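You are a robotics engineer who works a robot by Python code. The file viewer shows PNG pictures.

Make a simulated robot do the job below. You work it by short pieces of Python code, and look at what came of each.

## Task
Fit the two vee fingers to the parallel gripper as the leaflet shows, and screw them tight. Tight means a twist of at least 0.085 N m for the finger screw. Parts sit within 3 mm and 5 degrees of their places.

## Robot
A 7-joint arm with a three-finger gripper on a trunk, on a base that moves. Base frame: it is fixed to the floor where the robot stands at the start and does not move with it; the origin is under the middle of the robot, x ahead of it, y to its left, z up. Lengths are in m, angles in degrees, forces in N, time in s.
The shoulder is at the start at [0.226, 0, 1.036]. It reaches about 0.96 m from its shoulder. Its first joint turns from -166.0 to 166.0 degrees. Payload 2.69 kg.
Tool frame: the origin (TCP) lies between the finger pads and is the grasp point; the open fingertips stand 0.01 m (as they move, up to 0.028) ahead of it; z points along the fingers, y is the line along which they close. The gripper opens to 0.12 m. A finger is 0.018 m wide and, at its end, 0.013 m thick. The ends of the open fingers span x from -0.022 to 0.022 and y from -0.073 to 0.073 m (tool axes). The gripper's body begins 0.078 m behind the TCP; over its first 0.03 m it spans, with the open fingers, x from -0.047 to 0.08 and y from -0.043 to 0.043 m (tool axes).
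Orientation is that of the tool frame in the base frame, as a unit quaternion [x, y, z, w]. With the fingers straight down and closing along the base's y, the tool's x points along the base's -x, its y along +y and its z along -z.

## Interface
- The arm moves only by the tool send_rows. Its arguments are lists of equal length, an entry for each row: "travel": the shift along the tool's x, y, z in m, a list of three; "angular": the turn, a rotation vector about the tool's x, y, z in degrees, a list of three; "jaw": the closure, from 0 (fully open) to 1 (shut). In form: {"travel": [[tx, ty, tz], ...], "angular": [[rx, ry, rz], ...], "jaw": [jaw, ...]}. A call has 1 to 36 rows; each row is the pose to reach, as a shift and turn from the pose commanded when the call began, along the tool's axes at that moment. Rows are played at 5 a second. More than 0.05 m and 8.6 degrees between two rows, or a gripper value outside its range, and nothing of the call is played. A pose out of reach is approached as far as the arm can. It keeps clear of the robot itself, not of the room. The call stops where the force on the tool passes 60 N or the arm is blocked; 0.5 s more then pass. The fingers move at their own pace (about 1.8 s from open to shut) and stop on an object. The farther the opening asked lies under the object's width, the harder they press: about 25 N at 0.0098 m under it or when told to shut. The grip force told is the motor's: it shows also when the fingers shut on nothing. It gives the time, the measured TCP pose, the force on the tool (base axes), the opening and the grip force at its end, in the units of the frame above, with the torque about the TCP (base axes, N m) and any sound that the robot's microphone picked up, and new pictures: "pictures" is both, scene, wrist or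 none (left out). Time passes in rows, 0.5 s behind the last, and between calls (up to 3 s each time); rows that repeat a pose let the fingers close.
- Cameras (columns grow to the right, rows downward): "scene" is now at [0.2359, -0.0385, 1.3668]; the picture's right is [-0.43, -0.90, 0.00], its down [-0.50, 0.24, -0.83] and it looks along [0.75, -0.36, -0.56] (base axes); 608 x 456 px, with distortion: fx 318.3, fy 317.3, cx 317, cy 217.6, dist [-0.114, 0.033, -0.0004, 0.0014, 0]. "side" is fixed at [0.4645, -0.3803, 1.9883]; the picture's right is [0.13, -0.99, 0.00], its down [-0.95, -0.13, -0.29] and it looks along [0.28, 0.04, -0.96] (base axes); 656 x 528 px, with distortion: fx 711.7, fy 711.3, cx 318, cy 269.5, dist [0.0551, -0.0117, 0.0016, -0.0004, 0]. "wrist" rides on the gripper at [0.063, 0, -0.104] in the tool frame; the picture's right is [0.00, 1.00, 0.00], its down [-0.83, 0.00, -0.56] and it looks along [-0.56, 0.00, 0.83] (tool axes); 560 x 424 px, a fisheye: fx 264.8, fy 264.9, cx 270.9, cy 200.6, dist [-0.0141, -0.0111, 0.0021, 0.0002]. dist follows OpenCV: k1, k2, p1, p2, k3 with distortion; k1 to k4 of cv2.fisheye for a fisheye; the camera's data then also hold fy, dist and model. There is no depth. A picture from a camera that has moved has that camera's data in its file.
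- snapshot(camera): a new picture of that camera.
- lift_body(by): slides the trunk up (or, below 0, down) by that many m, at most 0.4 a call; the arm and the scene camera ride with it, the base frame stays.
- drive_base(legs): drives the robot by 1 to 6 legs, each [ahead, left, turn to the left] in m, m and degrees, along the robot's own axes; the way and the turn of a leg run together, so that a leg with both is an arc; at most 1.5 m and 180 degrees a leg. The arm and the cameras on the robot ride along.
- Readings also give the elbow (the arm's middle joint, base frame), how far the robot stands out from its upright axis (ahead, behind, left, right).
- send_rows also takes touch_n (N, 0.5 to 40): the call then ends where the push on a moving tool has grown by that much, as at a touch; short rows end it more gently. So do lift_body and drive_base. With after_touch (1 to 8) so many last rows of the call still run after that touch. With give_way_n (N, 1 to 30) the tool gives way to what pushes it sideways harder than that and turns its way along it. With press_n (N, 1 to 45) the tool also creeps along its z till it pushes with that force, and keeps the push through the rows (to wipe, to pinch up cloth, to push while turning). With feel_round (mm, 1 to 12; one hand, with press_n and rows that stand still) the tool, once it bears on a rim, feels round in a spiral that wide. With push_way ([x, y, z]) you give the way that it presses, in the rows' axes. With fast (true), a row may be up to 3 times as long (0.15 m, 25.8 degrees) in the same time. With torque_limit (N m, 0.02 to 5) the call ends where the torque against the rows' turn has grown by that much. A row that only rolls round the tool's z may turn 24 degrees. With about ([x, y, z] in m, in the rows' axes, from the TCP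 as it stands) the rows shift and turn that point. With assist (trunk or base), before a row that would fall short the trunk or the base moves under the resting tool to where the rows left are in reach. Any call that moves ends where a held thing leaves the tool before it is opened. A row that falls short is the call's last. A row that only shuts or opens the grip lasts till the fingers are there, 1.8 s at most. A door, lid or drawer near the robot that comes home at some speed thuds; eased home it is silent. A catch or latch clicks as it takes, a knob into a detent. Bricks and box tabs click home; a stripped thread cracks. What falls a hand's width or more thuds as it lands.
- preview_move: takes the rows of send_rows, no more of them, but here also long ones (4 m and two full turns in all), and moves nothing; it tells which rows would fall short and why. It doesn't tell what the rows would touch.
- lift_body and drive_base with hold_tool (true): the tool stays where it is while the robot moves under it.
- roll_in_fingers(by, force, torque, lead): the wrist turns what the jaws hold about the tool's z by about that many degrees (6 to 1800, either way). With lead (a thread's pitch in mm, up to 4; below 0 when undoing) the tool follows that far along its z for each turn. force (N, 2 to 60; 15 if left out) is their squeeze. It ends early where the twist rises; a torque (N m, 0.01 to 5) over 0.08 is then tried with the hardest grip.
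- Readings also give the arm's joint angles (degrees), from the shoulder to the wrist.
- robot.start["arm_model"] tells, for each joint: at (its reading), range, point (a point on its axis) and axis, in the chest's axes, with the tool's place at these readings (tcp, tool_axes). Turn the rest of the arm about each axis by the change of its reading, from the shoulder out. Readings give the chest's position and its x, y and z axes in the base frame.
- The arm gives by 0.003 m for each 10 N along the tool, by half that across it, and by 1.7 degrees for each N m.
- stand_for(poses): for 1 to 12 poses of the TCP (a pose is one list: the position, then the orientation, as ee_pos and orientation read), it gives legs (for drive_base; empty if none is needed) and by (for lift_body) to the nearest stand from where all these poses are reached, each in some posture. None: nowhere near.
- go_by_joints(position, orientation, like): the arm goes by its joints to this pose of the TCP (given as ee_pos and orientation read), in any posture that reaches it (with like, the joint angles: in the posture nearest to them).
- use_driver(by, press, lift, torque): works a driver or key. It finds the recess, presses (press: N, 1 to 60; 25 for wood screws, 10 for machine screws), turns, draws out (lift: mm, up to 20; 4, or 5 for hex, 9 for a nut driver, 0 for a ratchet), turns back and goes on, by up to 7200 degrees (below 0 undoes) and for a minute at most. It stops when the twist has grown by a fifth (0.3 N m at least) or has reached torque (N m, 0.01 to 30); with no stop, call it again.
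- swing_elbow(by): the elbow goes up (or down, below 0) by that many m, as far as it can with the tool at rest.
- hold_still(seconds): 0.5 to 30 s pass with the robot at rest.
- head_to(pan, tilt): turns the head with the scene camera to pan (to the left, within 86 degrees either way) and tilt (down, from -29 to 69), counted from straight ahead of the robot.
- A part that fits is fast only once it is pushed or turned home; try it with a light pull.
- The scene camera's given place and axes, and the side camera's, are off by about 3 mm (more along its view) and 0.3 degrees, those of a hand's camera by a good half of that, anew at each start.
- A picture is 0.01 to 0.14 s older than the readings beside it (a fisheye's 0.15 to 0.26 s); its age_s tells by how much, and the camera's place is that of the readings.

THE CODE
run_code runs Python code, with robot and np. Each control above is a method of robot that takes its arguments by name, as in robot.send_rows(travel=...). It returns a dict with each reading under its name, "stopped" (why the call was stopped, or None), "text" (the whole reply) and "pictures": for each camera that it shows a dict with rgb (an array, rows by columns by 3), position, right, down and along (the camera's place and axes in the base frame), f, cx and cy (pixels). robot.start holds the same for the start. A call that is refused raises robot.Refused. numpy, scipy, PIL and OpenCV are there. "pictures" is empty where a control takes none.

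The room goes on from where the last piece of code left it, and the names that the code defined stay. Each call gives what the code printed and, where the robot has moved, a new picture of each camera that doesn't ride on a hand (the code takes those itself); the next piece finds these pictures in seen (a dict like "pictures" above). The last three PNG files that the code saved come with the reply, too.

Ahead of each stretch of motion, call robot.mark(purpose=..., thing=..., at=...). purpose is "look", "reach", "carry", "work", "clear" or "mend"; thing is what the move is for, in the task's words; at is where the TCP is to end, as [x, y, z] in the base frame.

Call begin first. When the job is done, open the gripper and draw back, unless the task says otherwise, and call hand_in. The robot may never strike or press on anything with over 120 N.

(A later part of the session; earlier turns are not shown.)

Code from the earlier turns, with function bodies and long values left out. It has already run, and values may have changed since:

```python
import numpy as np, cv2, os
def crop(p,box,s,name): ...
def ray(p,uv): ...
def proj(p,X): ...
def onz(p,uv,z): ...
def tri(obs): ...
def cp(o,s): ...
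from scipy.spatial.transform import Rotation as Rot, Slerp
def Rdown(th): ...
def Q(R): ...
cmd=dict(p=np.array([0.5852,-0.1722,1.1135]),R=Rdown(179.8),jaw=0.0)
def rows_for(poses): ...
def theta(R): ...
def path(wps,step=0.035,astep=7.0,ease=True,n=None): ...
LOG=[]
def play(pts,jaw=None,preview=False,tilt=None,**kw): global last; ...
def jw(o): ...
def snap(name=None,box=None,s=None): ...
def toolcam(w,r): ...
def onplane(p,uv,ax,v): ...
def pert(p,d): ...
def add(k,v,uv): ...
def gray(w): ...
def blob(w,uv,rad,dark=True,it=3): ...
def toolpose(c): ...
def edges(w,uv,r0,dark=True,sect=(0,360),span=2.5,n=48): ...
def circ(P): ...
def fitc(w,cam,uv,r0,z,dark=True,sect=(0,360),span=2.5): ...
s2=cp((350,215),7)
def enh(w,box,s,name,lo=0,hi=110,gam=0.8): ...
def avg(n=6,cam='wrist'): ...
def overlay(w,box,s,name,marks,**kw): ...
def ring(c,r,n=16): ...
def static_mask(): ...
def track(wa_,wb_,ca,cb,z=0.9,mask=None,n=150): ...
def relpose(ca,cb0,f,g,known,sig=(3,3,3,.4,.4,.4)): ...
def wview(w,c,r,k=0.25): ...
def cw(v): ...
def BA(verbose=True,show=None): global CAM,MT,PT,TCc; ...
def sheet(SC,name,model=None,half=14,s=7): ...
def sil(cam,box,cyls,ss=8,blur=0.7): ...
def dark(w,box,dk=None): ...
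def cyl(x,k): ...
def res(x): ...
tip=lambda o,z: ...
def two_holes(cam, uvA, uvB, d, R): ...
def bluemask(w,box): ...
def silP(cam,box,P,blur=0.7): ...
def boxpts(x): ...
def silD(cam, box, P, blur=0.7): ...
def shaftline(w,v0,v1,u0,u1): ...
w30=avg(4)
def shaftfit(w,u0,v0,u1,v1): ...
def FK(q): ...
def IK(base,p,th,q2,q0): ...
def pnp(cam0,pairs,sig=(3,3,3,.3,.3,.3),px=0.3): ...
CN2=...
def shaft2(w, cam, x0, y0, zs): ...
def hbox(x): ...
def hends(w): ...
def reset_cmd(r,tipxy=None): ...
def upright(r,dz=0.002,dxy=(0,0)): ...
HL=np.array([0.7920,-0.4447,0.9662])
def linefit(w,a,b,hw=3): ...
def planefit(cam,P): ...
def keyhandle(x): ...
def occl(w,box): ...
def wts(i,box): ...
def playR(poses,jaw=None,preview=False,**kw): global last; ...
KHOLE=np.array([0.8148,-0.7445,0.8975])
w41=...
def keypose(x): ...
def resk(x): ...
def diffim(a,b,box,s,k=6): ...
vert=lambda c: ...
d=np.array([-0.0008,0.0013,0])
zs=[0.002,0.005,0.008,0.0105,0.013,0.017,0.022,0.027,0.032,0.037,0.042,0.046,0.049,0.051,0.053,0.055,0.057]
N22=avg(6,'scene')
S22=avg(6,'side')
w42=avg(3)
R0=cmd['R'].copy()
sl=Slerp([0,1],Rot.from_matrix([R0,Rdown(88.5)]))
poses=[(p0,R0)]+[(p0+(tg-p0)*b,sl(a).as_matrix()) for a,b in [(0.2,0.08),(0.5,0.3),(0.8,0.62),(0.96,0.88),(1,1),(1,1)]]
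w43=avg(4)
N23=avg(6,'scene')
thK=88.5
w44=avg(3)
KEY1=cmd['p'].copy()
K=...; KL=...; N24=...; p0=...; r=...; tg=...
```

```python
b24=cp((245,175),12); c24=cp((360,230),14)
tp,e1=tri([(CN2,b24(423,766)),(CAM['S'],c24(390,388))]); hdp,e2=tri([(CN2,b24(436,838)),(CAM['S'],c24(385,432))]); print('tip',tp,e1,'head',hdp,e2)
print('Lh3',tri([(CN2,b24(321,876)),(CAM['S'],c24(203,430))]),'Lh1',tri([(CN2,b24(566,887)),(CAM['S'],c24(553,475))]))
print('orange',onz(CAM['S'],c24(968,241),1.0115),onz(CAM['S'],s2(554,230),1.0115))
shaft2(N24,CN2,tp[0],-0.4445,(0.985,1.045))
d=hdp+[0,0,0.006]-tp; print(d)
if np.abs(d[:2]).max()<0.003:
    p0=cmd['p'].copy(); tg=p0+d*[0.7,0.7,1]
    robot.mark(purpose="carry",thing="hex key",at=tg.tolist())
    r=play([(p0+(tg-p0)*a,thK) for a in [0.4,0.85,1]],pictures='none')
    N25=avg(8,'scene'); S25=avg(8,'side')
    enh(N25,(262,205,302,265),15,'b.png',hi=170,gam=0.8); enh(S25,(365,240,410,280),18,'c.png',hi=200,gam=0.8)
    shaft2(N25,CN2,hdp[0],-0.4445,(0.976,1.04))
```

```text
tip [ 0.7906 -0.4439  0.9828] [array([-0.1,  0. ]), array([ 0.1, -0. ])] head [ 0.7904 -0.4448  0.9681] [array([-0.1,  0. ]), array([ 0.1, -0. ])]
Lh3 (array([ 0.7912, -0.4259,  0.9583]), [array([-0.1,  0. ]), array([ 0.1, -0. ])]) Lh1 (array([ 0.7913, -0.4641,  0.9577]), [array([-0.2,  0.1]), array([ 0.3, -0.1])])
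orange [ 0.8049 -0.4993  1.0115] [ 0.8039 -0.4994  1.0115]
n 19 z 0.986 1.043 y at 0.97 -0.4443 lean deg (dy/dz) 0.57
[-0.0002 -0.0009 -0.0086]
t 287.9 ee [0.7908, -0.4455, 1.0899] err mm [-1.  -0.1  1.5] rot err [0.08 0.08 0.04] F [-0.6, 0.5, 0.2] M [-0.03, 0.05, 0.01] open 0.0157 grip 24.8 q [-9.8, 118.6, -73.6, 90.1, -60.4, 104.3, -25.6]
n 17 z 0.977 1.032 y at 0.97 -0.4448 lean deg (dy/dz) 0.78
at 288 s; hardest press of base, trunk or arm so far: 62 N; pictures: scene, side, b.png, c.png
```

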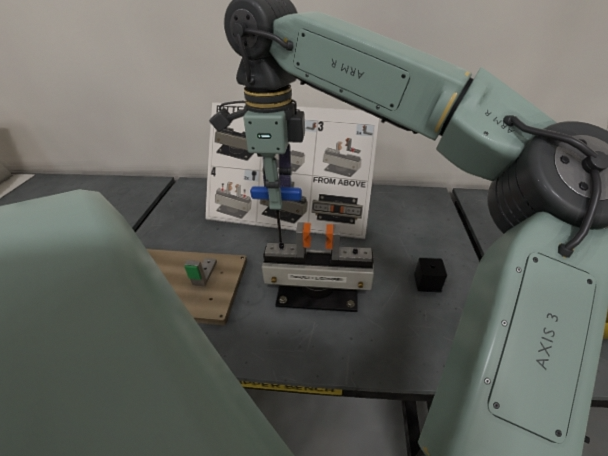

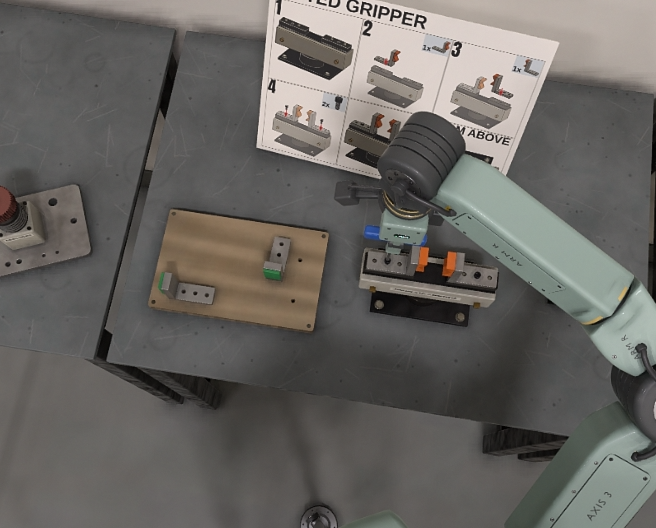

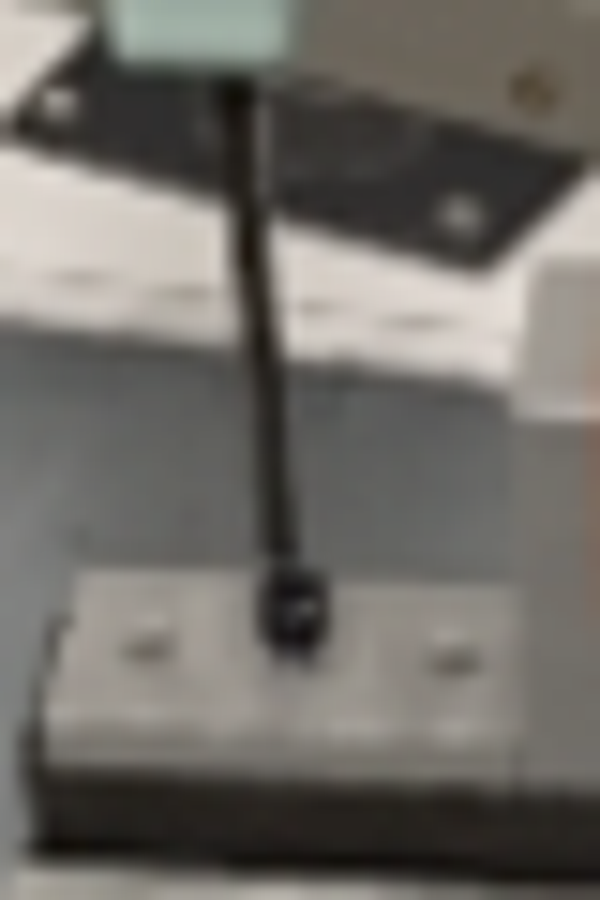

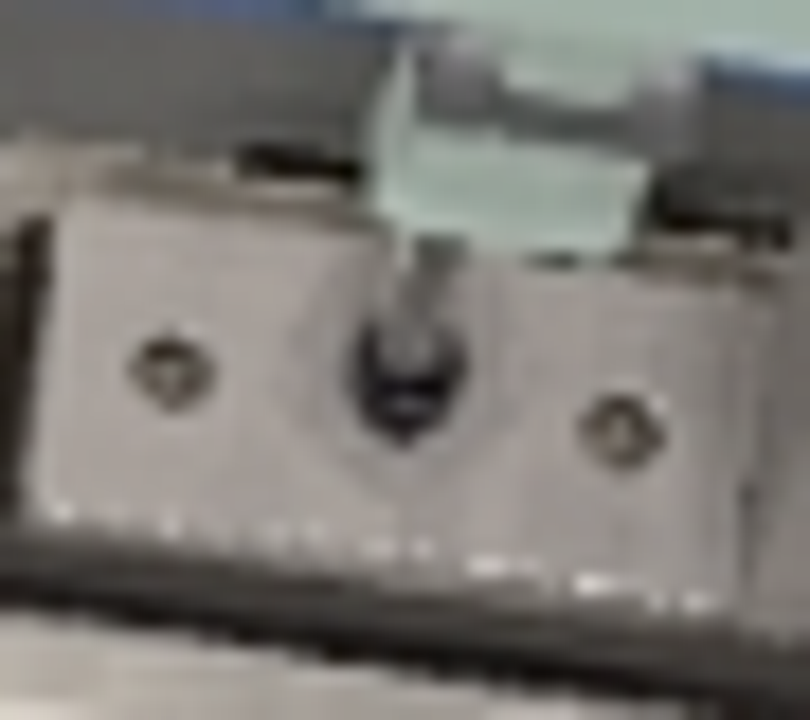

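```python
robot.mark(purpose="work",thing="left finger screw",at=[0.7918,-0.4448,1.074])
r=robot.use_driver(by=2200,press=10,lift=5,torque=0.15); last=r; print(r['text'])
N26=avg(8,'scene'); S26=avg(8,'side'); w46=avg(3); print(hends(w46))
enh(N26,(245,175,345,265),12,'b.png',hi=170,gam=0.8); enh(S26,(365,240,410,280),18,'c.png',hi=200,gam=0.8)
```

```text
time_s: 353.3
ee_pos: [0.7907, -0.4454, 1.0842]
orientation: [0.764, -0.645, -0.004, -0.003]
ft_force: [0.1, 0.6, -0.2]
moment: [0.01, -0.02, 0.03]
opening: 0.0157
grip_force: 24.6
joint angles: [-7.6, 124.8, -79.9, 90.8, -54.2, 97.4, 139.5]
elbow: [0.5852, -0.7387, 1.2515]
trunk travel left (down, up): [-0.616, -0.003]
robot x, y, heading: [0.1724, -0.4281, -44.8]
stands out: [0.584, 0.306, 0.473, 0.306]
chest position: [0.2613, -0.5162, 1.0377]
chest axes: [[0.7071, -0.7071, -0.0001], [0.7071, 0.7071, 0.0], [0.0001, 0.0, 1.0]]
head pan, tilt: [48.0, 38.0]
hardest press of base, trunk or arm so far: 62 N
stops so far: 1
turned: 844.0
[np.float64(84.59), np.float64(251.57)]
at 353 s; hardest press of base, trunk or arm so far: 62 N; pictures: scene, side, b.png, c.png
```

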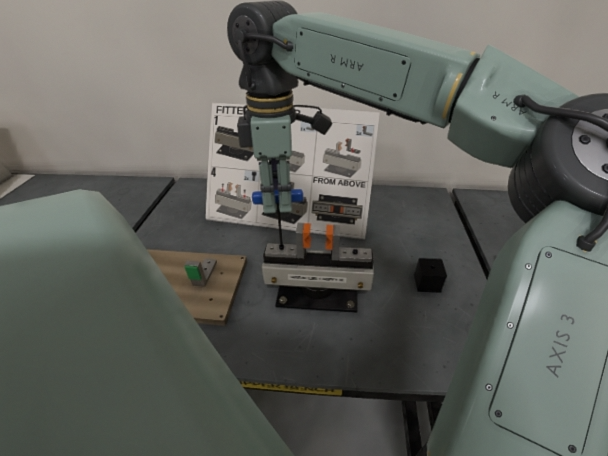

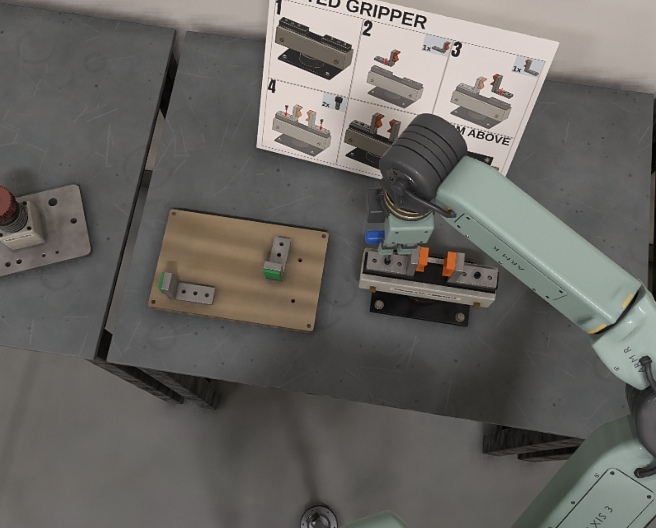

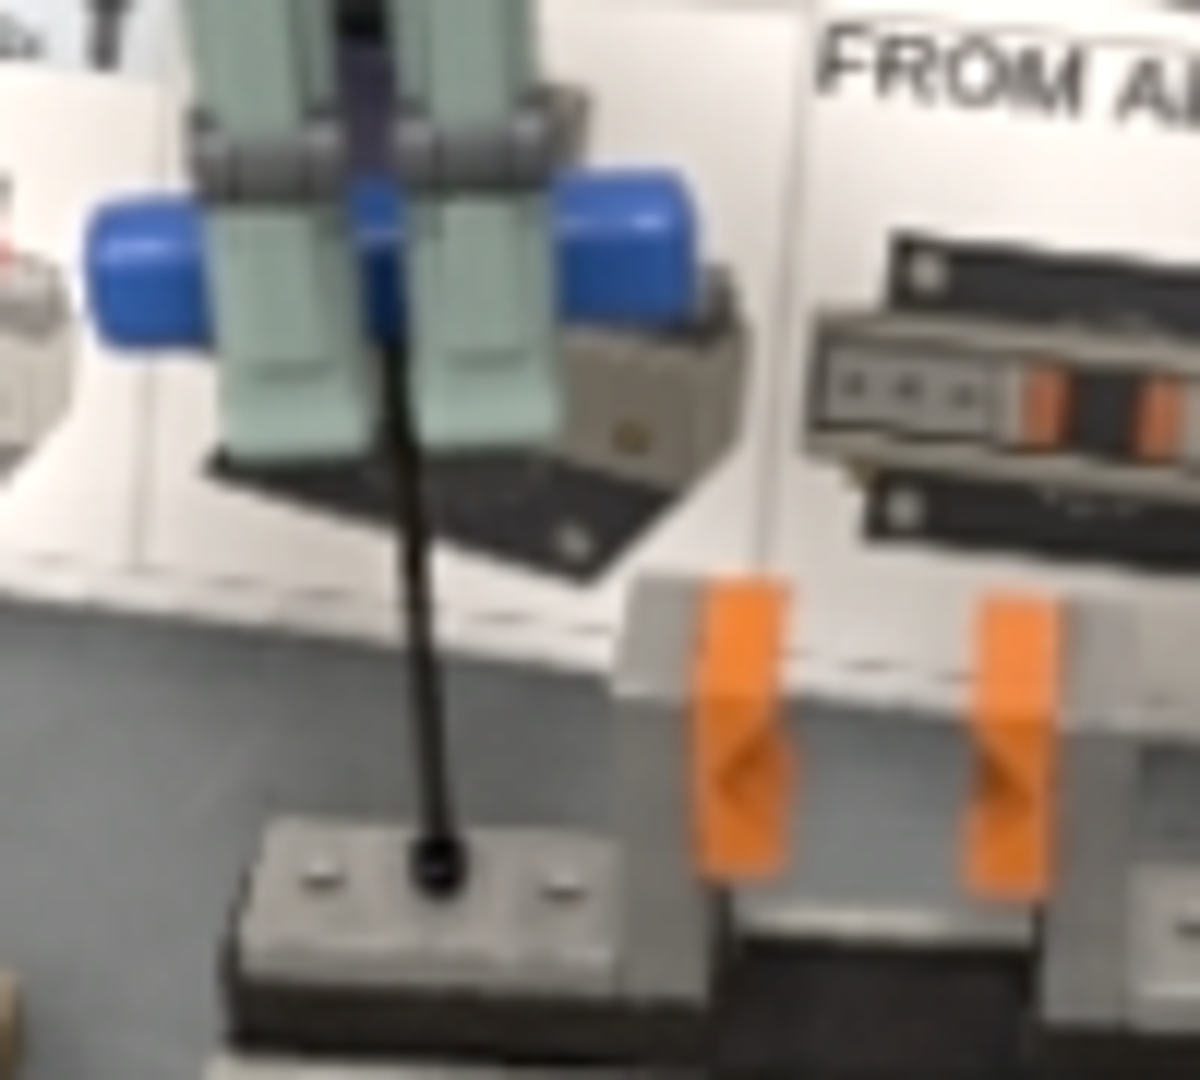

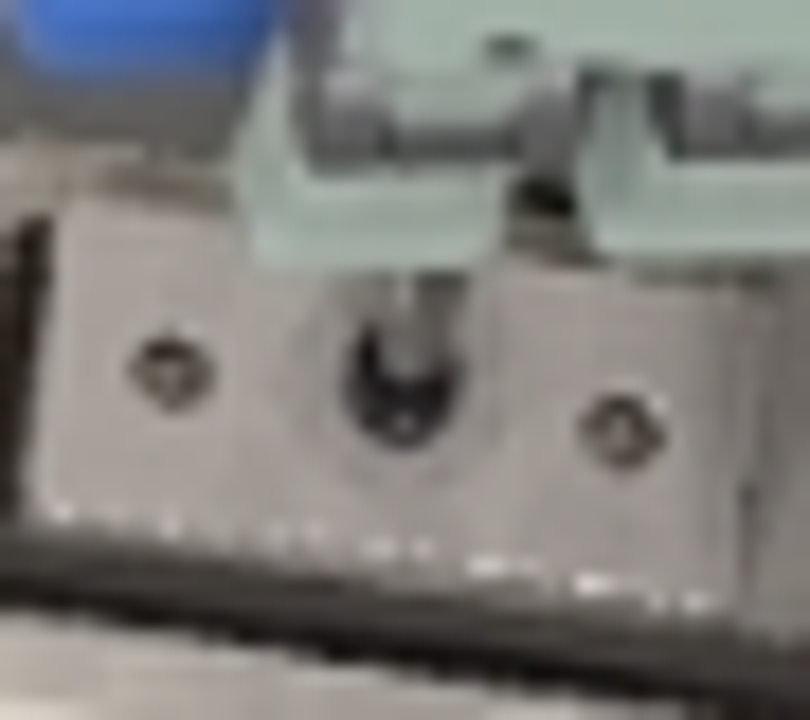

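```python
robot.mark(purpose="work",thing="left finger screw",at=[0.7918,-0.4448,1.074])
upright(last,0.0015)
r=robot.use_driver(by=1500,press=10,lift=5,torque=0.15); last=r
print(r['text'])
w=robot.snapshot(camera='wrist')['pictures']['wrist']; print(hends(w))
```

```text
tip [ 0.7904 -0.4443  0.9664] tilt [-0.1285  0.5584]
t 354.5 ee [0.7897, -0.4443, 1.0842] err mm [-0.7 -0.   0.5] rot err [0. 0. 0.] F [-0.2, -0.7, -0.7] M [0.0, 0.01, 0.0] open 0.0157 grip 24.4 q [-8.6, 122.6, -78.1, 90.7, -56.6, 99.7, 141.1]
time_s: 411.6
ee_pos: [0.7902, -0.444, 1.0806]
orientation: [0.79, -0.613, 0.0, -0.005]
ft_force: [-0.1, 0.2, -1.3]
moment: [0.02, -0.02, -0.03]
opening: 0.0157
grip_force: 25.3
joint angles: [-7.4, 124.8, -79.7, 91.6, -54.8, 97.1, 135.2]
elbow: [0.5822, -0.7391, 1.2482]
trunk travel left (down, up): [-0.614, -0.001]
robot x, y, heading: [0.1724, -0.4281, -44.8]
stands out: [0.585, 0.306, 0.473, 0.306]
chest position: [0.2623, -0.5163, 1.0369]
chest axes: [[0.7071, -0.7071, -0.0001], [0.7071, 0.7071, 0.0], [0.0001, 0.0, 1.0]]
head pan, tilt: [48.0, 38.0]
hardest press of base, trunk or arm so far: 62 N
stops so far: 1
turned: 712.0
[np.float64(84.45), np.float64(251.67)]
at 412 s; hardest press of base, trunk or arm so far: 62 N; pictures: scene, side
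```

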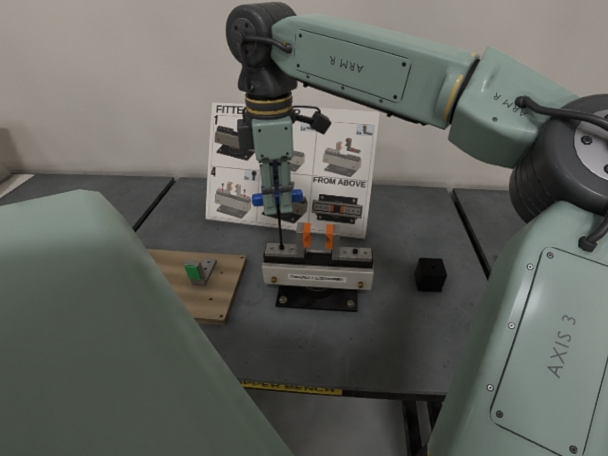

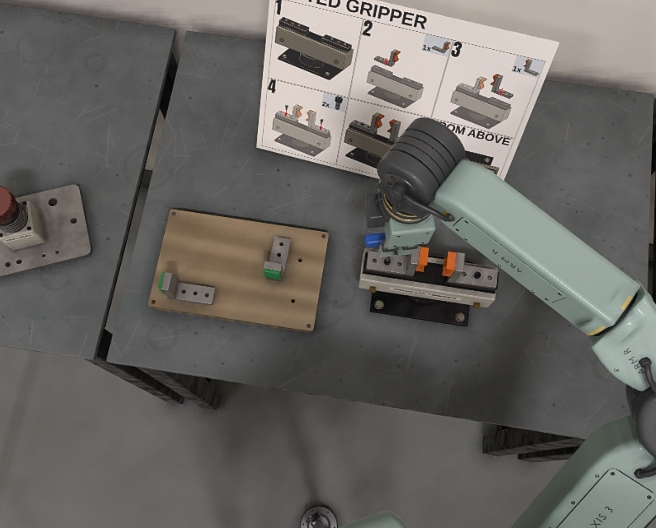

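```python
upright(last,0.003)
r=robot.use_driver(by=900,press=10,lift=5,torque=0.15); last=r
print(r['text'])
w=robot.snapshot(camera='wrist')['pictures']['wrist']; print(hends(w))
```

```text
tip [ 0.7909 -0.4431  0.9628] tilt [0.3513 0.4527]
t 412.3 ee [0.7918, -0.4446, 1.0829] err mm [ 0.9 -1.5  1.3] rot err [-0.11  0.23 -0.  ] F [-0.3, 0.2, -1.0] M [0.02, -0.01, 0.01] open 0.0157 grip 25.1 q [-8.7, 122.8, -78.0, 90.4, -56.6, 100.1, 136.2]
time_s: 450.1
ee_pos: [0.7914, -0.447, 1.0732]
orientation: [0.427, 0.904, 0.002, 0.004]
ft_force: [1.5, -0.1, 0.9]
moment: [-0.03, -0.03, 0.04]
opening: 0.0157
grip_force: 24.6
joint angles: [-8.6, 119.6, -76.0, 92.2, -59.7, 100.7, -67.0]
elbow: [0.603, -0.743, 1.2227]
trunk travel left (down, up): [-0.614, -0.001]
robot x, y, heading: [0.1724, -0.4281, -44.8]
stands out: [0.599, 0.306, 0.469, 0.306]
chest position: [0.2622, -0.5164, 1.0365]
chest axes: [[0.7071, -0.7071, 0.0001], [0.7071, 0.7071, 0.0002], [-0.0002, 0.0, 1.0]]
head pan, tilt: [48.0, 38.0]
hardest press of base, trunk or arm so far: 62 N
stops so far: 1
turned: 262.0
stopped: the twist has grown
[np.float64(82.76), np.float64(250.6)]
at 450 s; hardest press of base, trunk or arm so far: 62 N; pictures: scene, side
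```

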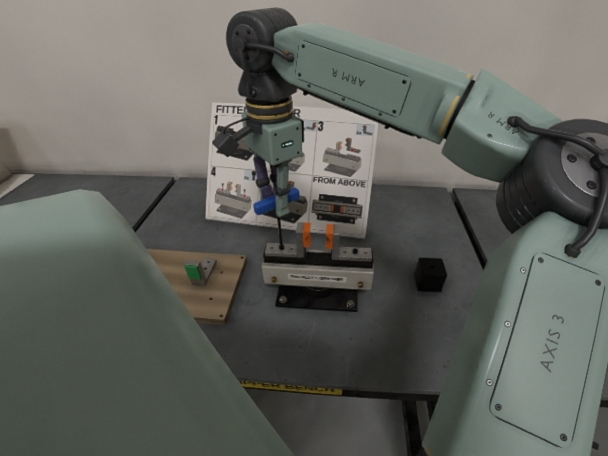

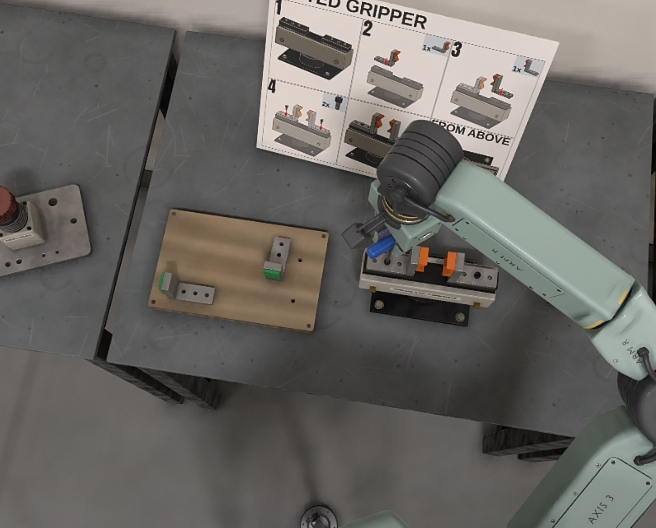

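```python
r=robot.hold_still(seconds=1.0); print(r['ft_force'],r['moment'],r['ee_pos'],r['orientation'])
s=avg(8,'scene'); 
enh(s,(258,200,378,270),8,'a.png')
w=avg(4,'wrist'); 
from PIL import Image
Image.fromarray(np.clip(w['rgb'],0,255).astype(np.uint8)).resize((1120,848),Image.BICUBIC).save('b.png')
for c,rr in LOG[-40:]:
    print(rr['time_s'],rr['ee_pos'],rr['ft_force'],rr['moment'],rr['stopped'])
```

```text
[0.4, 0.4, 0.3] [0.0, -0.02, 0.01] [0.7915, -0.447, 1.0732] [0.428, 0.904, 0.002, 0.003]
9.6 [0.8196, -0.2245, 0.9254] [0.6, -0.1, 0.5] [0.01, -0.03, -0.02] None
13.3 [0.8128, -0.4816, 1.0327] [-0.4, 0.7, -0.9] [0.0, 0.04, -0.03] None
14.7 [0.7893, -0.4821, 1.0149] [-0.4, 0.0, -1.0] [0.01, 0.02, 0.01] None
16.7 [0.7895, -0.4809, 1.0059] [0.7, -0.2, 0.7] [0.07, 0.07, 0.01] stopped in row 8: the force on the tool changed by as much as was asked; the commanded pose now lies on the row's line, as far along as the tool got
18.2 [0.789, -0.4767, 1.0597] [0.4, -0.1, 0.5] [0.0, -0.03, 0.01] None
21.0 [0.7919, -0.1008, 0.9811] [0.1, 0.2, 0.1] [-0.02, 0.02, -0.03] None
23.2 [0.7919, -0.0985, 0.9241] [0.5, -1.1, -0.1] [-0.01, 0.04, 0.0] None
27.2 [0.7893, -0.5466, 1.0191] [-0.3, 0.0, -0.5] [0.04, 0.04, 0.01] None
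29.0 [0.7879, -0.5434, 1.0107] [0.7, -0.1, -0.4] [-0.02, -0.01, -0.02] stopped in row 6: the force on the tool changed by as much as was asked; the commanded pose now lies on the row's line, as far along as the tool got
31.2 [0.7884, -0.5436, 1.007] [0.1, 0.4, 0.1] [0.05, -0.02, -0.02] stopped in row 9: the force on the tool changed by as much as was asked; the commanded pose now lies on the row's line, as far along as the tool got
32.9 [0.7889, -0.5407, 1.0596] [0.1, 0.0, -0.5] [0.05, -0.01, -0.04] None
35.1 [0.7416, -0.3011, 0.9644] [-0.3, -0.1, 0.0] [0.02, 0.02, 0.01] None
36.5 [0.7393, -0.3017, 0.8982] [-0.7, 0.0, 0.7] [0.0, -0.01, 0.01] None
37.4 [0.7399, -0.302, 0.899] [-0.2, -0.3, 0.1] [-0.02, 0.0, 0.01] None
40.5 [0.7905, -0.439, 1.018] [0.2, 0.2, -0.5] [0.0, -0.01, 0.02] None
41.8 [0.7924, -0.4399, 0.998] [-0.1, -0.1, -0.4] [0.02, -0.01, 0.04] None
44.3 [0.7912, -0.4374, 0.9895] [0.3, -0.5, 0.3] [-0.02, 0.02, 0.06] stopped in row 10: the force on the tool changed by as much as was asked; the commanded pose now lies on the row's line, as far along as the tool got
46.4 [0.7918, -0.4357, 1.0107] [-0.3, 0.1, -0.4] [-0.03, -0.01, 0.0] None
48.4 [0.8062, -0.3147, 0.9234] [-0.1, 0.0, -0.6] [-0.02, 0.01, 0.01] None
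49.4 [0.8039, -0.3136, 0.9] [0.3, -0.3, 0.1] [-0.01, 0.03, -0.02] None
50.8 [0.8036, -0.314, 0.8987] [0.3, 0.1, 0.6] [-0.01, 0.04, 0.03] None
54.9 [0.7878, -0.5861, 1.013] [0.0, 0.0, -1.1] [0.0, -0.05, 0.04] None
56.0 [0.788, -0.5849, 0.9993] [0.0, -0.5, -1.5] [0.01, 0.0, -0.02] None
58.1 [0.7878, -0.5857, 0.9886] [-0.1, -0.8, 1.3] [0.01, -0.03, 0.02] stopped in row 8: the force on the tool changed by as much as was asked; the commanded pose now lies on the row's line, as far along as the tool got
59.5 [0.7869, -0.5877, 1.0148] [-0.5, -0.7, -0.7] [0.0, 0.0, 0.01] None
61.1 [0.8136, -0.7447, 1.0089] [0.4, -0.3, 0.8] [-0.01, 0.05, -0.03] None
63.2 [0.8129, -0.7444, 0.9731] [0.2, 0.2, 0.9] [-0.01, -0.01, -0.04] None
66.1 [0.7888, -0.5818, 1.1037] [-0.1, 0.1, -1.2] [-0.02, -0.02, 0.02] None
67.2 [0.7878, -0.5799, 1.0898] [0.8, -0.3, -0.3] [-0.02, -0.02, 0.0] None
89.7 [0.787, -0.5803, 1.0951] [0.2, 0.0, -0.7] [-0.02, 0.0, 0.03] None
101.6 [0.7882, -0.5819, 1.0922] [0.3, 0.3, -0.5] [0.0, -0.01, 0.03] None
156.1 [0.7862, -0.5816, 1.0876] [-0.1, 1.1, -0.9] [0.0, 0.0, 0.01] None
213.6 [0.786, -0.5794, 1.0869] [0.1, -0.7, -0.3] [0.0, 0.0, -0.03] None
267.9 [0.792, -0.4443, 1.0957] [-2.7, -0.9, 1.1] [-0.08, 0.38, -0.12] None
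270.8 [0.7579, -0.4459, 1.0972] [0.1, 1.6, -1.0] [0.04, -0.02, 0.0] None
282.5 [0.8146, -0.7447, 0.9699] [-0.4, -0.5, 0.4] [0.0, 0.05, -0.01] None
287.0 [0.7897, -0.4449, 1.0967] [-0.4, -0.1, 0.1] [0.01, 0.0, 0.01] None
287.9 [0.7908, -0.4455, 1.0899] [-0.6, 0.5, 0.2] [-0.03, 0.05, 0.01] None
354.5 [0.7897, -0.4443, 1.0842] [-0.2, -0.7, -0.7] [0.0, 0.01, 0.0] None
412.3 [0.7918, -0.4446, 1.0829] [-0.3, 0.2, -1.0] [0.02, -0.01, 0.01] None
at 451 s; hardest press of base, trunk or arm so far: 62 N; pictures: scene, side, a.png, b.png
```

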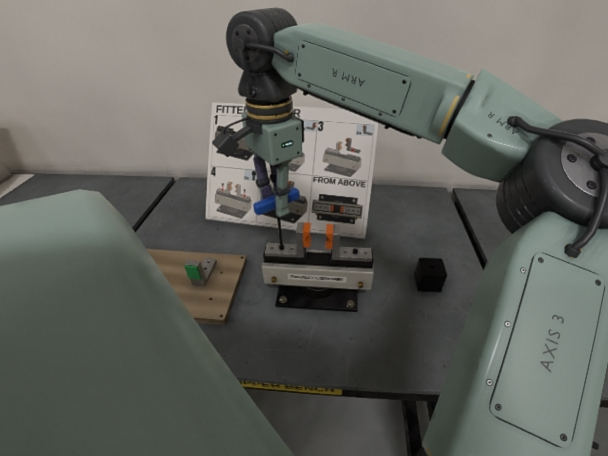

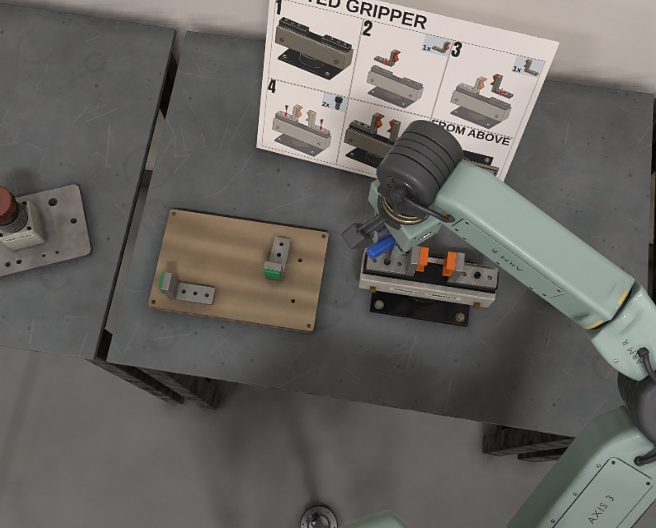

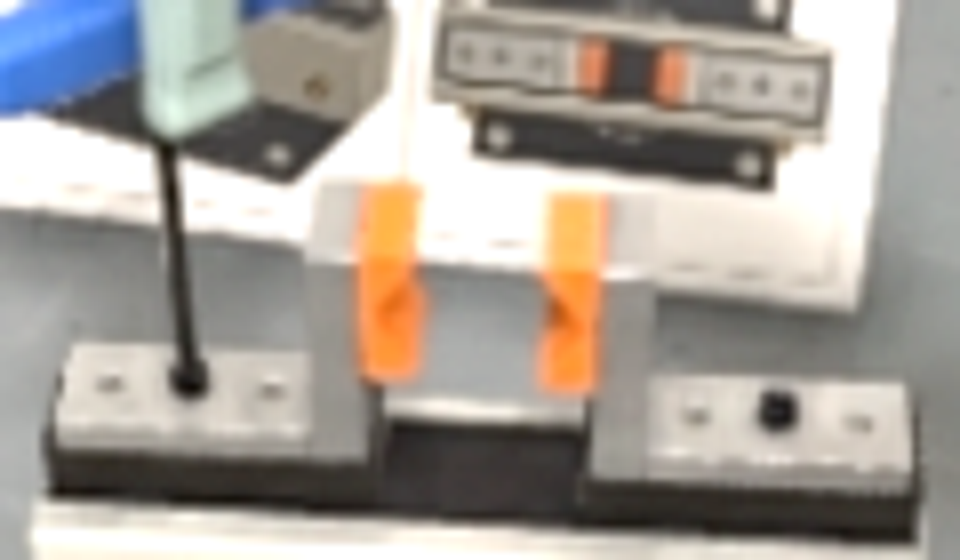

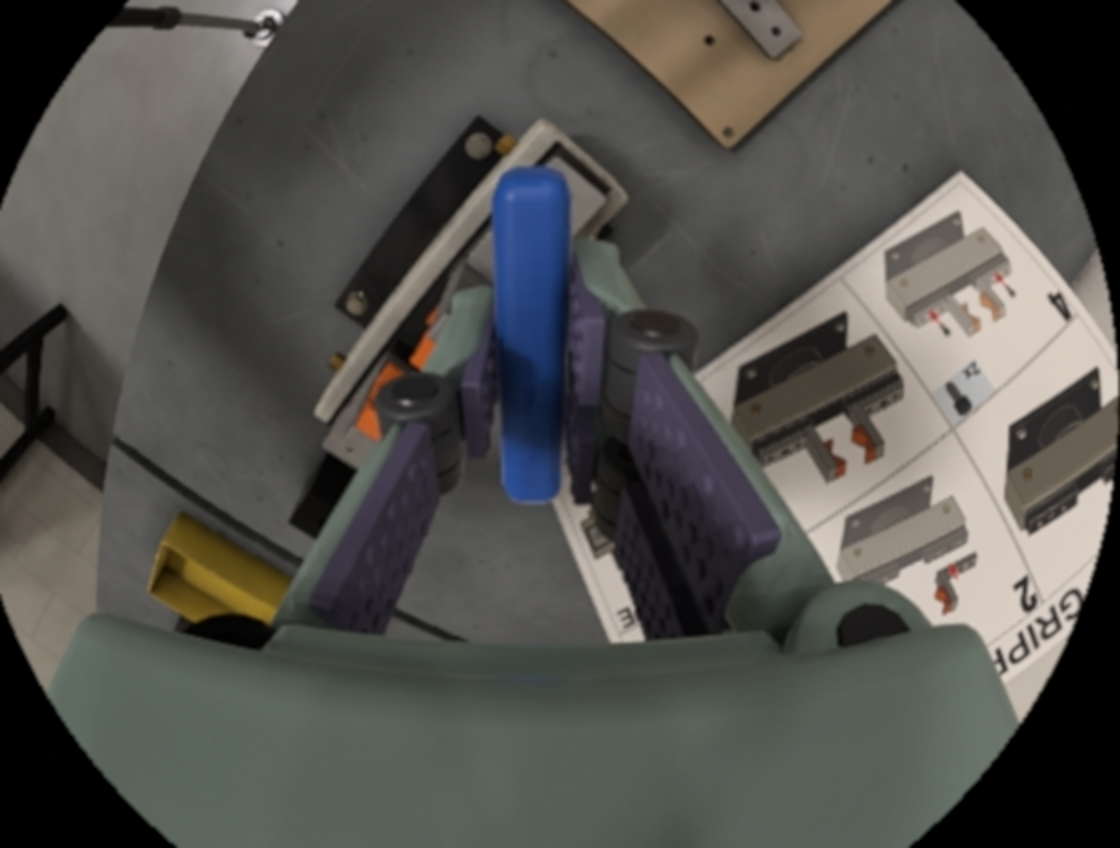

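```python
robot.mark(purpose="work",thing="left finger screw",at=[0.7915,-0.447,1.073])
th_a=theta(Rot.from_quat(r['orientation']).as_matrix()); q7a=r['joint angles'][6]
n=16
r=robot.send_rows(travel=[[0,0,0]]*n,angular=[[0,0,1.25*(i+1)] for i in range(n)],jaw=[1.0]*n,torque_limit=0.14,press_n=4,pictures='none'); last=r
print(r['text'])
print('turned',th_a-theta(Rot.from_quat(r['orientation']).as_matrix()), r['joint angles'][6]-q7a)
```

```text
time_s: 452.7
ee_pos: [0.7914, -0.4469, 1.0732]
orientation: [0.464, 0.886, 0.001, 0.004]
ft_force: [0.4, -1.2, 0.6]
moment: [-0.02, 0.01, 0.02]
opening: 0.0157
grip_force: 25.0
joint angles: [-8.4, 120.3, -76.6, 92.2, -59.1, 100.2, -62.3]
elbow: [0.5991, -0.7394, 1.2244]
joints allow a turn about the tool's z of: [230.0, -110.0]
trunk travel left (down, up): [-0.614, -0.001]
robot x, y, heading: [0.1724, -0.4281, -44.8]
stands out: [0.598, 0.306, 0.47, 0.306]
chest position: [0.2623, -0.5163, 1.0366]
chest axes: [[0.7071, -0.7071, 0.0], [0.7071, 0.7071, 0.0], [0.0, 0.0, 1.0]]
head pan, tilt: [48.0, 38.0]
hardest press of base, trunk or arm so far: 62 N
stops so far: 1
stopped in row 6: the torque grew by the amount asked; the commanded pose is now the measured one
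turned 4.61204076905932 4.700000000000003
at 453 s; hardest press of base, trunk or arm so far: 62 N; pictures: scene, side
```

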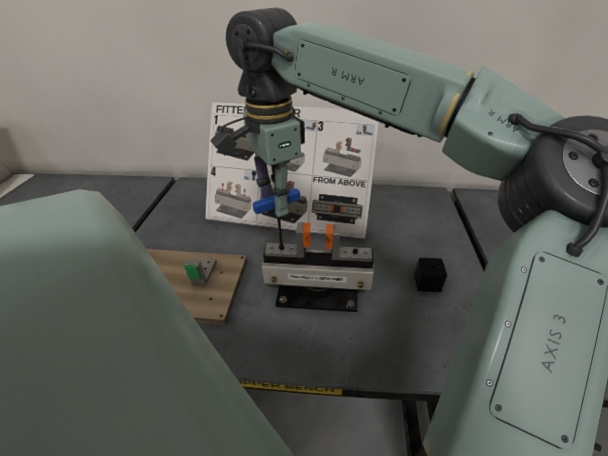

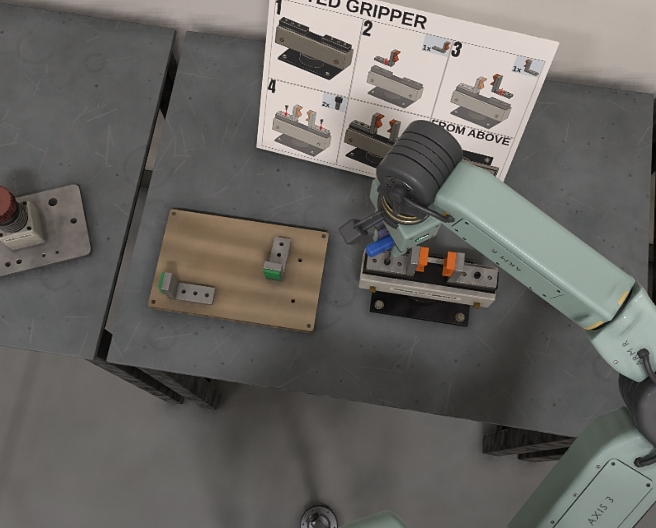

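```python
robot.mark(purpose="clear",thing="hex key",at=[0.7914,-0.4469,1.1])
zs=[0,0.001,0.003,0.006,0.009,0.013,0.018,0.023,0.028]
r=robot.send_rows(travel=[[0,0,-z] for z in zs],angular=[[0,0,-3.0]]*len(zs),jaw=[1.0]*len(zs),touch_n=6,pictures='wrist'); last=r
print(r['text'])
w=robot.snapshot(camera='wrist')['pictures']['wrist']; print(hends(w))
s=avg(6,'scene'); enh(s,(245,175,345,265),8,'a.png')
```

```text
time_s: 454.8
ee_pos: [0.7911, -0.4467, 1.1024]
orientation: [0.442, 0.897, 0.002, 0.003]
ft_force: [1.2, -0.3, -0.7]
moment: [-0.02, -0.02, 0.0]
opening: 0.0157
grip_force: 24.9
joint angles: [-10.3, 119.1, -72.4, 88.6, -60.5, 105.7, -64.9]
elbow: [0.6093, -0.7371, 1.2206]
joints allow a turn about the tool's z of: [240.0, -110.0]
trunk travel left (down, up): [-0.614, -0.001]
robot x, y, heading: [0.1724, -0.4281, -44.8]
stands out: [0.597, 0.306, 0.469, 0.306]
chest position: [0.2623, -0.5163, 1.037]
chest axes: [[0.7071, -0.7071, 0.0], [0.7071, 0.7071, 0.0], [0.0, 0.0, 1.0]]
head pan, tilt: [48.0, 38.0]
hardest press of base, trunk or arm so far: 62 N
stops so far: 1
[np.float64(82.76), np.float64(250.65)]
at 455 s; hardest press of base, trunk or arm so far: 62 N; pictures: scene, side, a.png
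```

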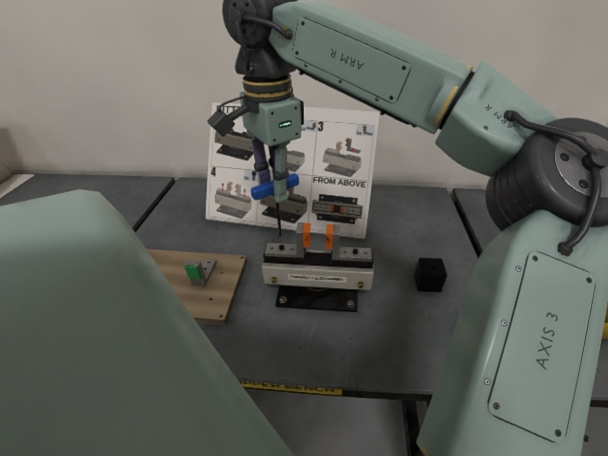

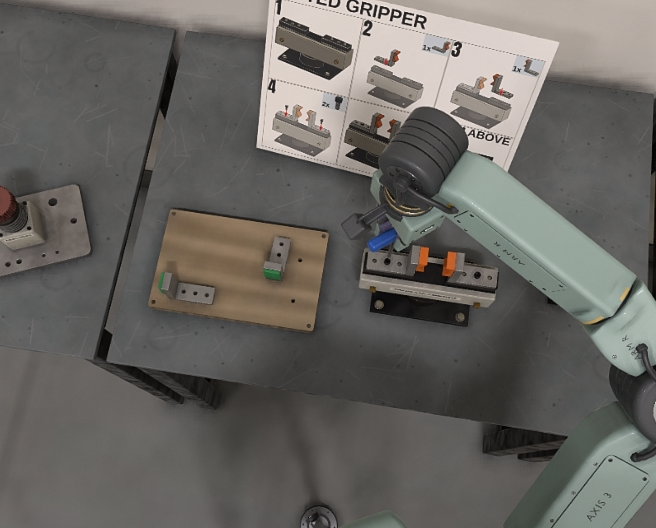

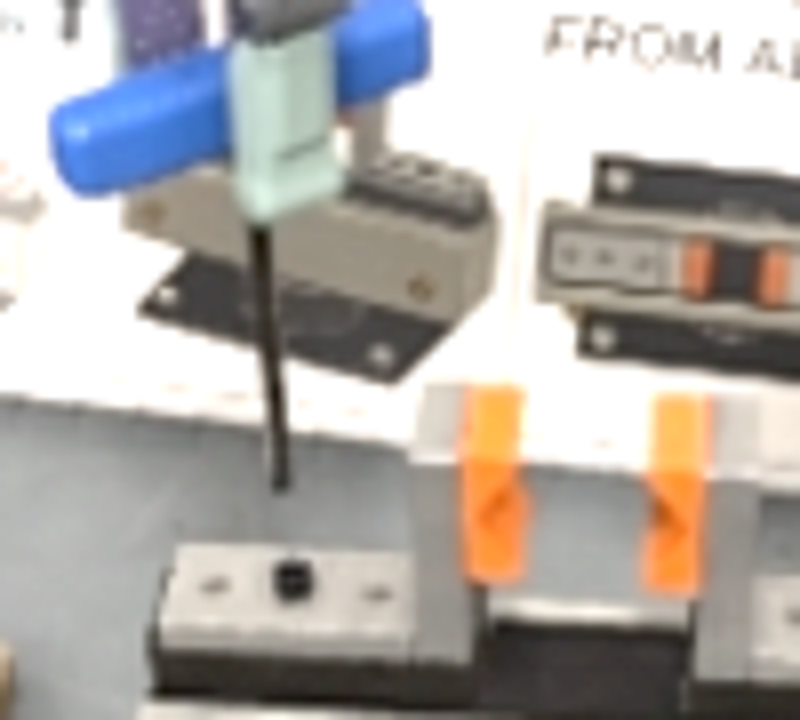

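```python
reset_cmd(last); print(cmd, cmd['p']+cmd['R']@K)
print(KHOLE,KEY1,KL,thK)
tips=[((0.768,-0.448,0.987),124),((0.749,-0.472,0.987),118),((0.745,-0.56,0.985),105),((0.765,-0.665,0.965),94),((0.806,-0.735,0.928),88.5),((0.8148,-0.7445,0.9095),88.5)]
pts=path([(np.array(t)+K,th) for t,th in tips],step=0.028)
print(len(pts)); 
for p,t in pts: print(np.round(p-K,4),round(t,1))
play(pts,preview=True)
```

```text
{'p': array([ 0.7911, -0.4467,  1.1004]), 'R': array([[-0.6092,  0.7929,  0.0072],
       [ 0.793 ,  0.6093,  0.0009],
       [-0.0036,  0.0062, -1.    ]]), 'jaw': 1.0, 'th': np.float64(127.53547405410339)} [ 0.7919 -0.4466  0.9846]
[ 0.8148 -0.7445  0.8975] [ 0.8148 -0.7444  0.969 ] 0.1158 88.5
15
[ 0.7781 -0.4471  0.9863] 125.8
[ 0.7557 -0.4574  0.987 ] 120.9
[ 0.748  -0.4819  0.987 ] 116.1
[ 0.7462 -0.508   0.9866] 111.9
[ 0.7453 -0.5341  0.9859] 108.3
[ 0.745  -0.5602  0.985 ] 105.0
[ 0.7467 -0.5861  0.9827] 101.9
[ 0.7508 -0.6116  0.9785] 99.2
[ 0.7567 -0.6364  0.9729] 96.7
[ 0.7637 -0.6607  0.9663] 94.4
[ 0.7727 -0.684   0.9587] 92.2
[ 0.7847 -0.7052  0.9495] 90.3
[ 0.7979 -0.7244  0.9377] 88.8
[ 0.81   -0.7397  0.9207] 88.5
[ 0.8148 -0.7445  0.9095] 88.5
every row is in reach
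at 455 s; hardest press of base, trunk or arm so far: 62 N; pictures: scene, side
```

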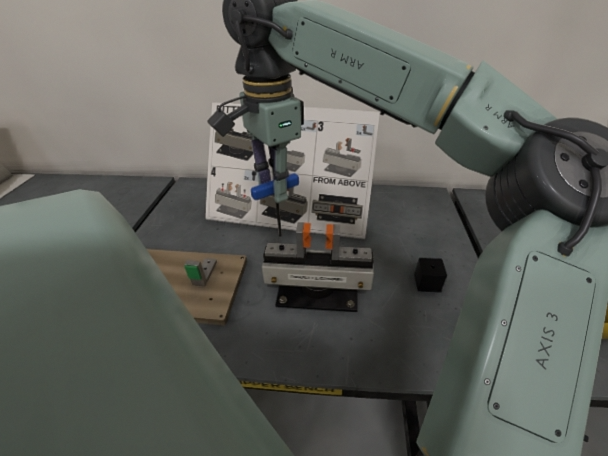

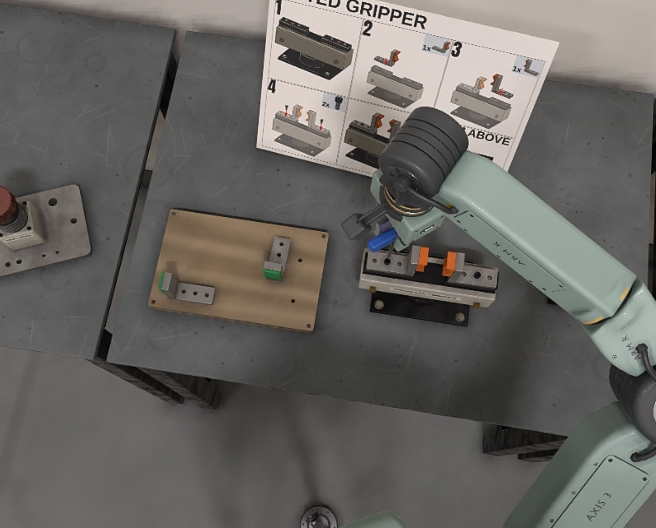

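```python
try:
    co=shaft2(s,CN2,0.7919,-0.446,(0.987,1.05)); print(co)
except Exception as e: print('err',e)
robot.mark(purpose="carry",thing="hex key",at=[0.8148,-0.7444,0.969])
r=play(pts,pictures='wrist')
w=robot.snapshot(camera='wrist')['pictures']['wrist']; print(hends(w))
s=avg(8,'scene'); enh(s,(395,185,475,300),8,'a.png')
sd=avg(6,'side'); enh(sd,(535,235,635,320),8,'b.png')
try:
    co=shaft2(s,CN2,0.8148,-0.7445,(0.912,0.975)); print(co)
except Exception as e: print('err',e)
print(proj(CN2,KHOLE),proj(CN2,cmd['p']-K))
```

```text
n 11 z 0.99 1.031 y at 0.97 -0.445 lean deg (dy/dz) 0.49
[ 0.0086 -0.445 ]
t 458.3 ee [0.8145, -0.7446, 1.0261] err mm [-0.3 -0.1  0.8] rot err [ 0.08 -0.08  0.04] F [0.4, -0.3, -0.1] M [-0.01, 0.03, 0.01] open 0.0157 grip 24.5 q [21.5, 107.4, -73.4, 91.0, -71.6, 105.4, -58.9]
[np.float64(82.58), np.float64(252.04)]
n 18 z 0.913 0.975 y at 0.97 -0.7442 lean deg (dy/dz) 0.86
[ 0.0151 -0.7442]
[431.9227 266.3488] [433.2907 262.2407]
at 458 s; hardest press of base, trunk or arm so far: 62 N; pictures: scene, side, a.png, b.png
```

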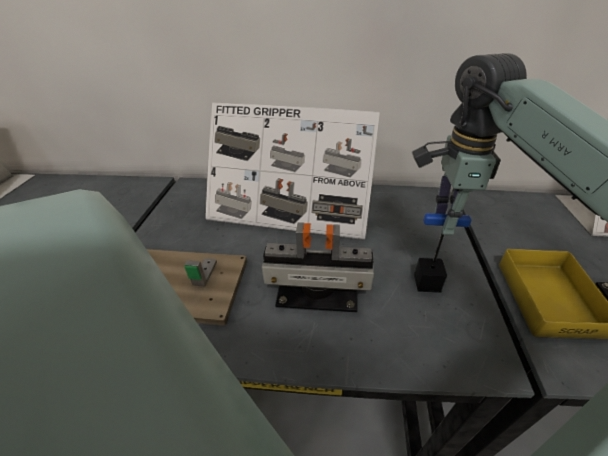

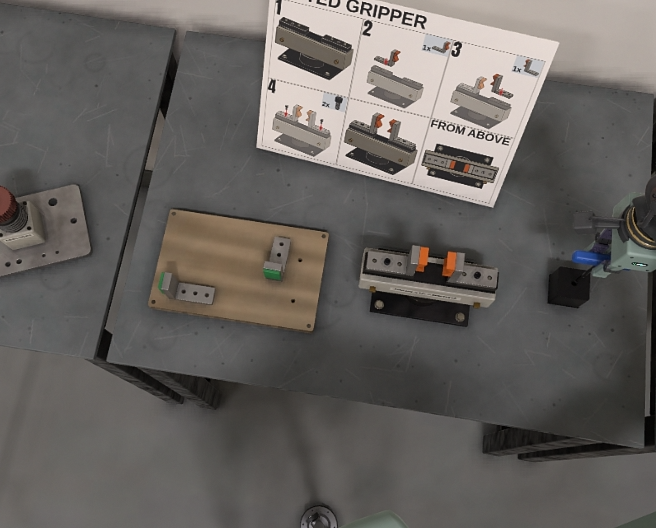

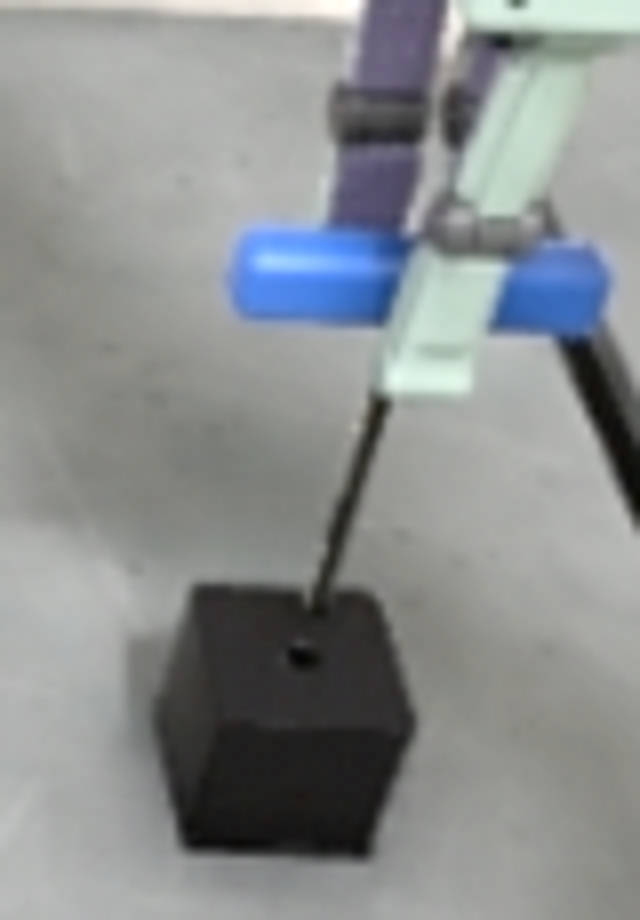

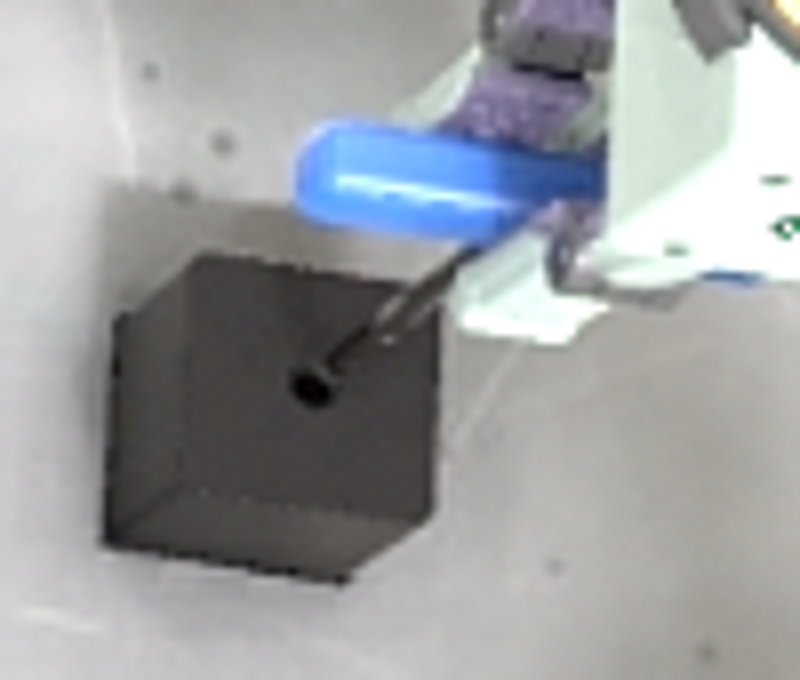

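```python
robot.mark(purpose="carry",thing="hex key",at=[0.8148,-0.7441,0.969])
zs=list(np.linspace(cmd['p'][2]-0.004,0.975,11))+[0.972,0.970,0.9685,0.967]
r=play([(np.array([0.8148,-0.7440,z]),88.5) for z in zs],touch_n=2.5,pictures='wrist')
w=robot.snapshot(camera='wrist')['pictures']['wrist']; print(hends(w))
s=avg(6,'scene'); enh(s,(395,185,475,300),8,'a.png')
```

```text
STOPPED stopped in row 12: the force on the tool changed by as much as was asked; the commanded pose now lies on the row's line, as far along as the tool got
t 461.2 ee [0.8145, -0.7425, 0.9817] err mm [0. 0. 0.] rot err [-0.08  0.08  0.04] F [-0.1, -1.9, -0.3] M [-0.09, 0.04, -0.01] open 0.0157 grip 25.4 q [22.5, 104.1, -76.4, 95.2, -74.5, 101.9, -57.6]
[np.float64(82.79), np.float64(252.91)]
at 461 s; hardest press of base, trunk or arm so far: 62 N; pictures: scene, side, a.png
```

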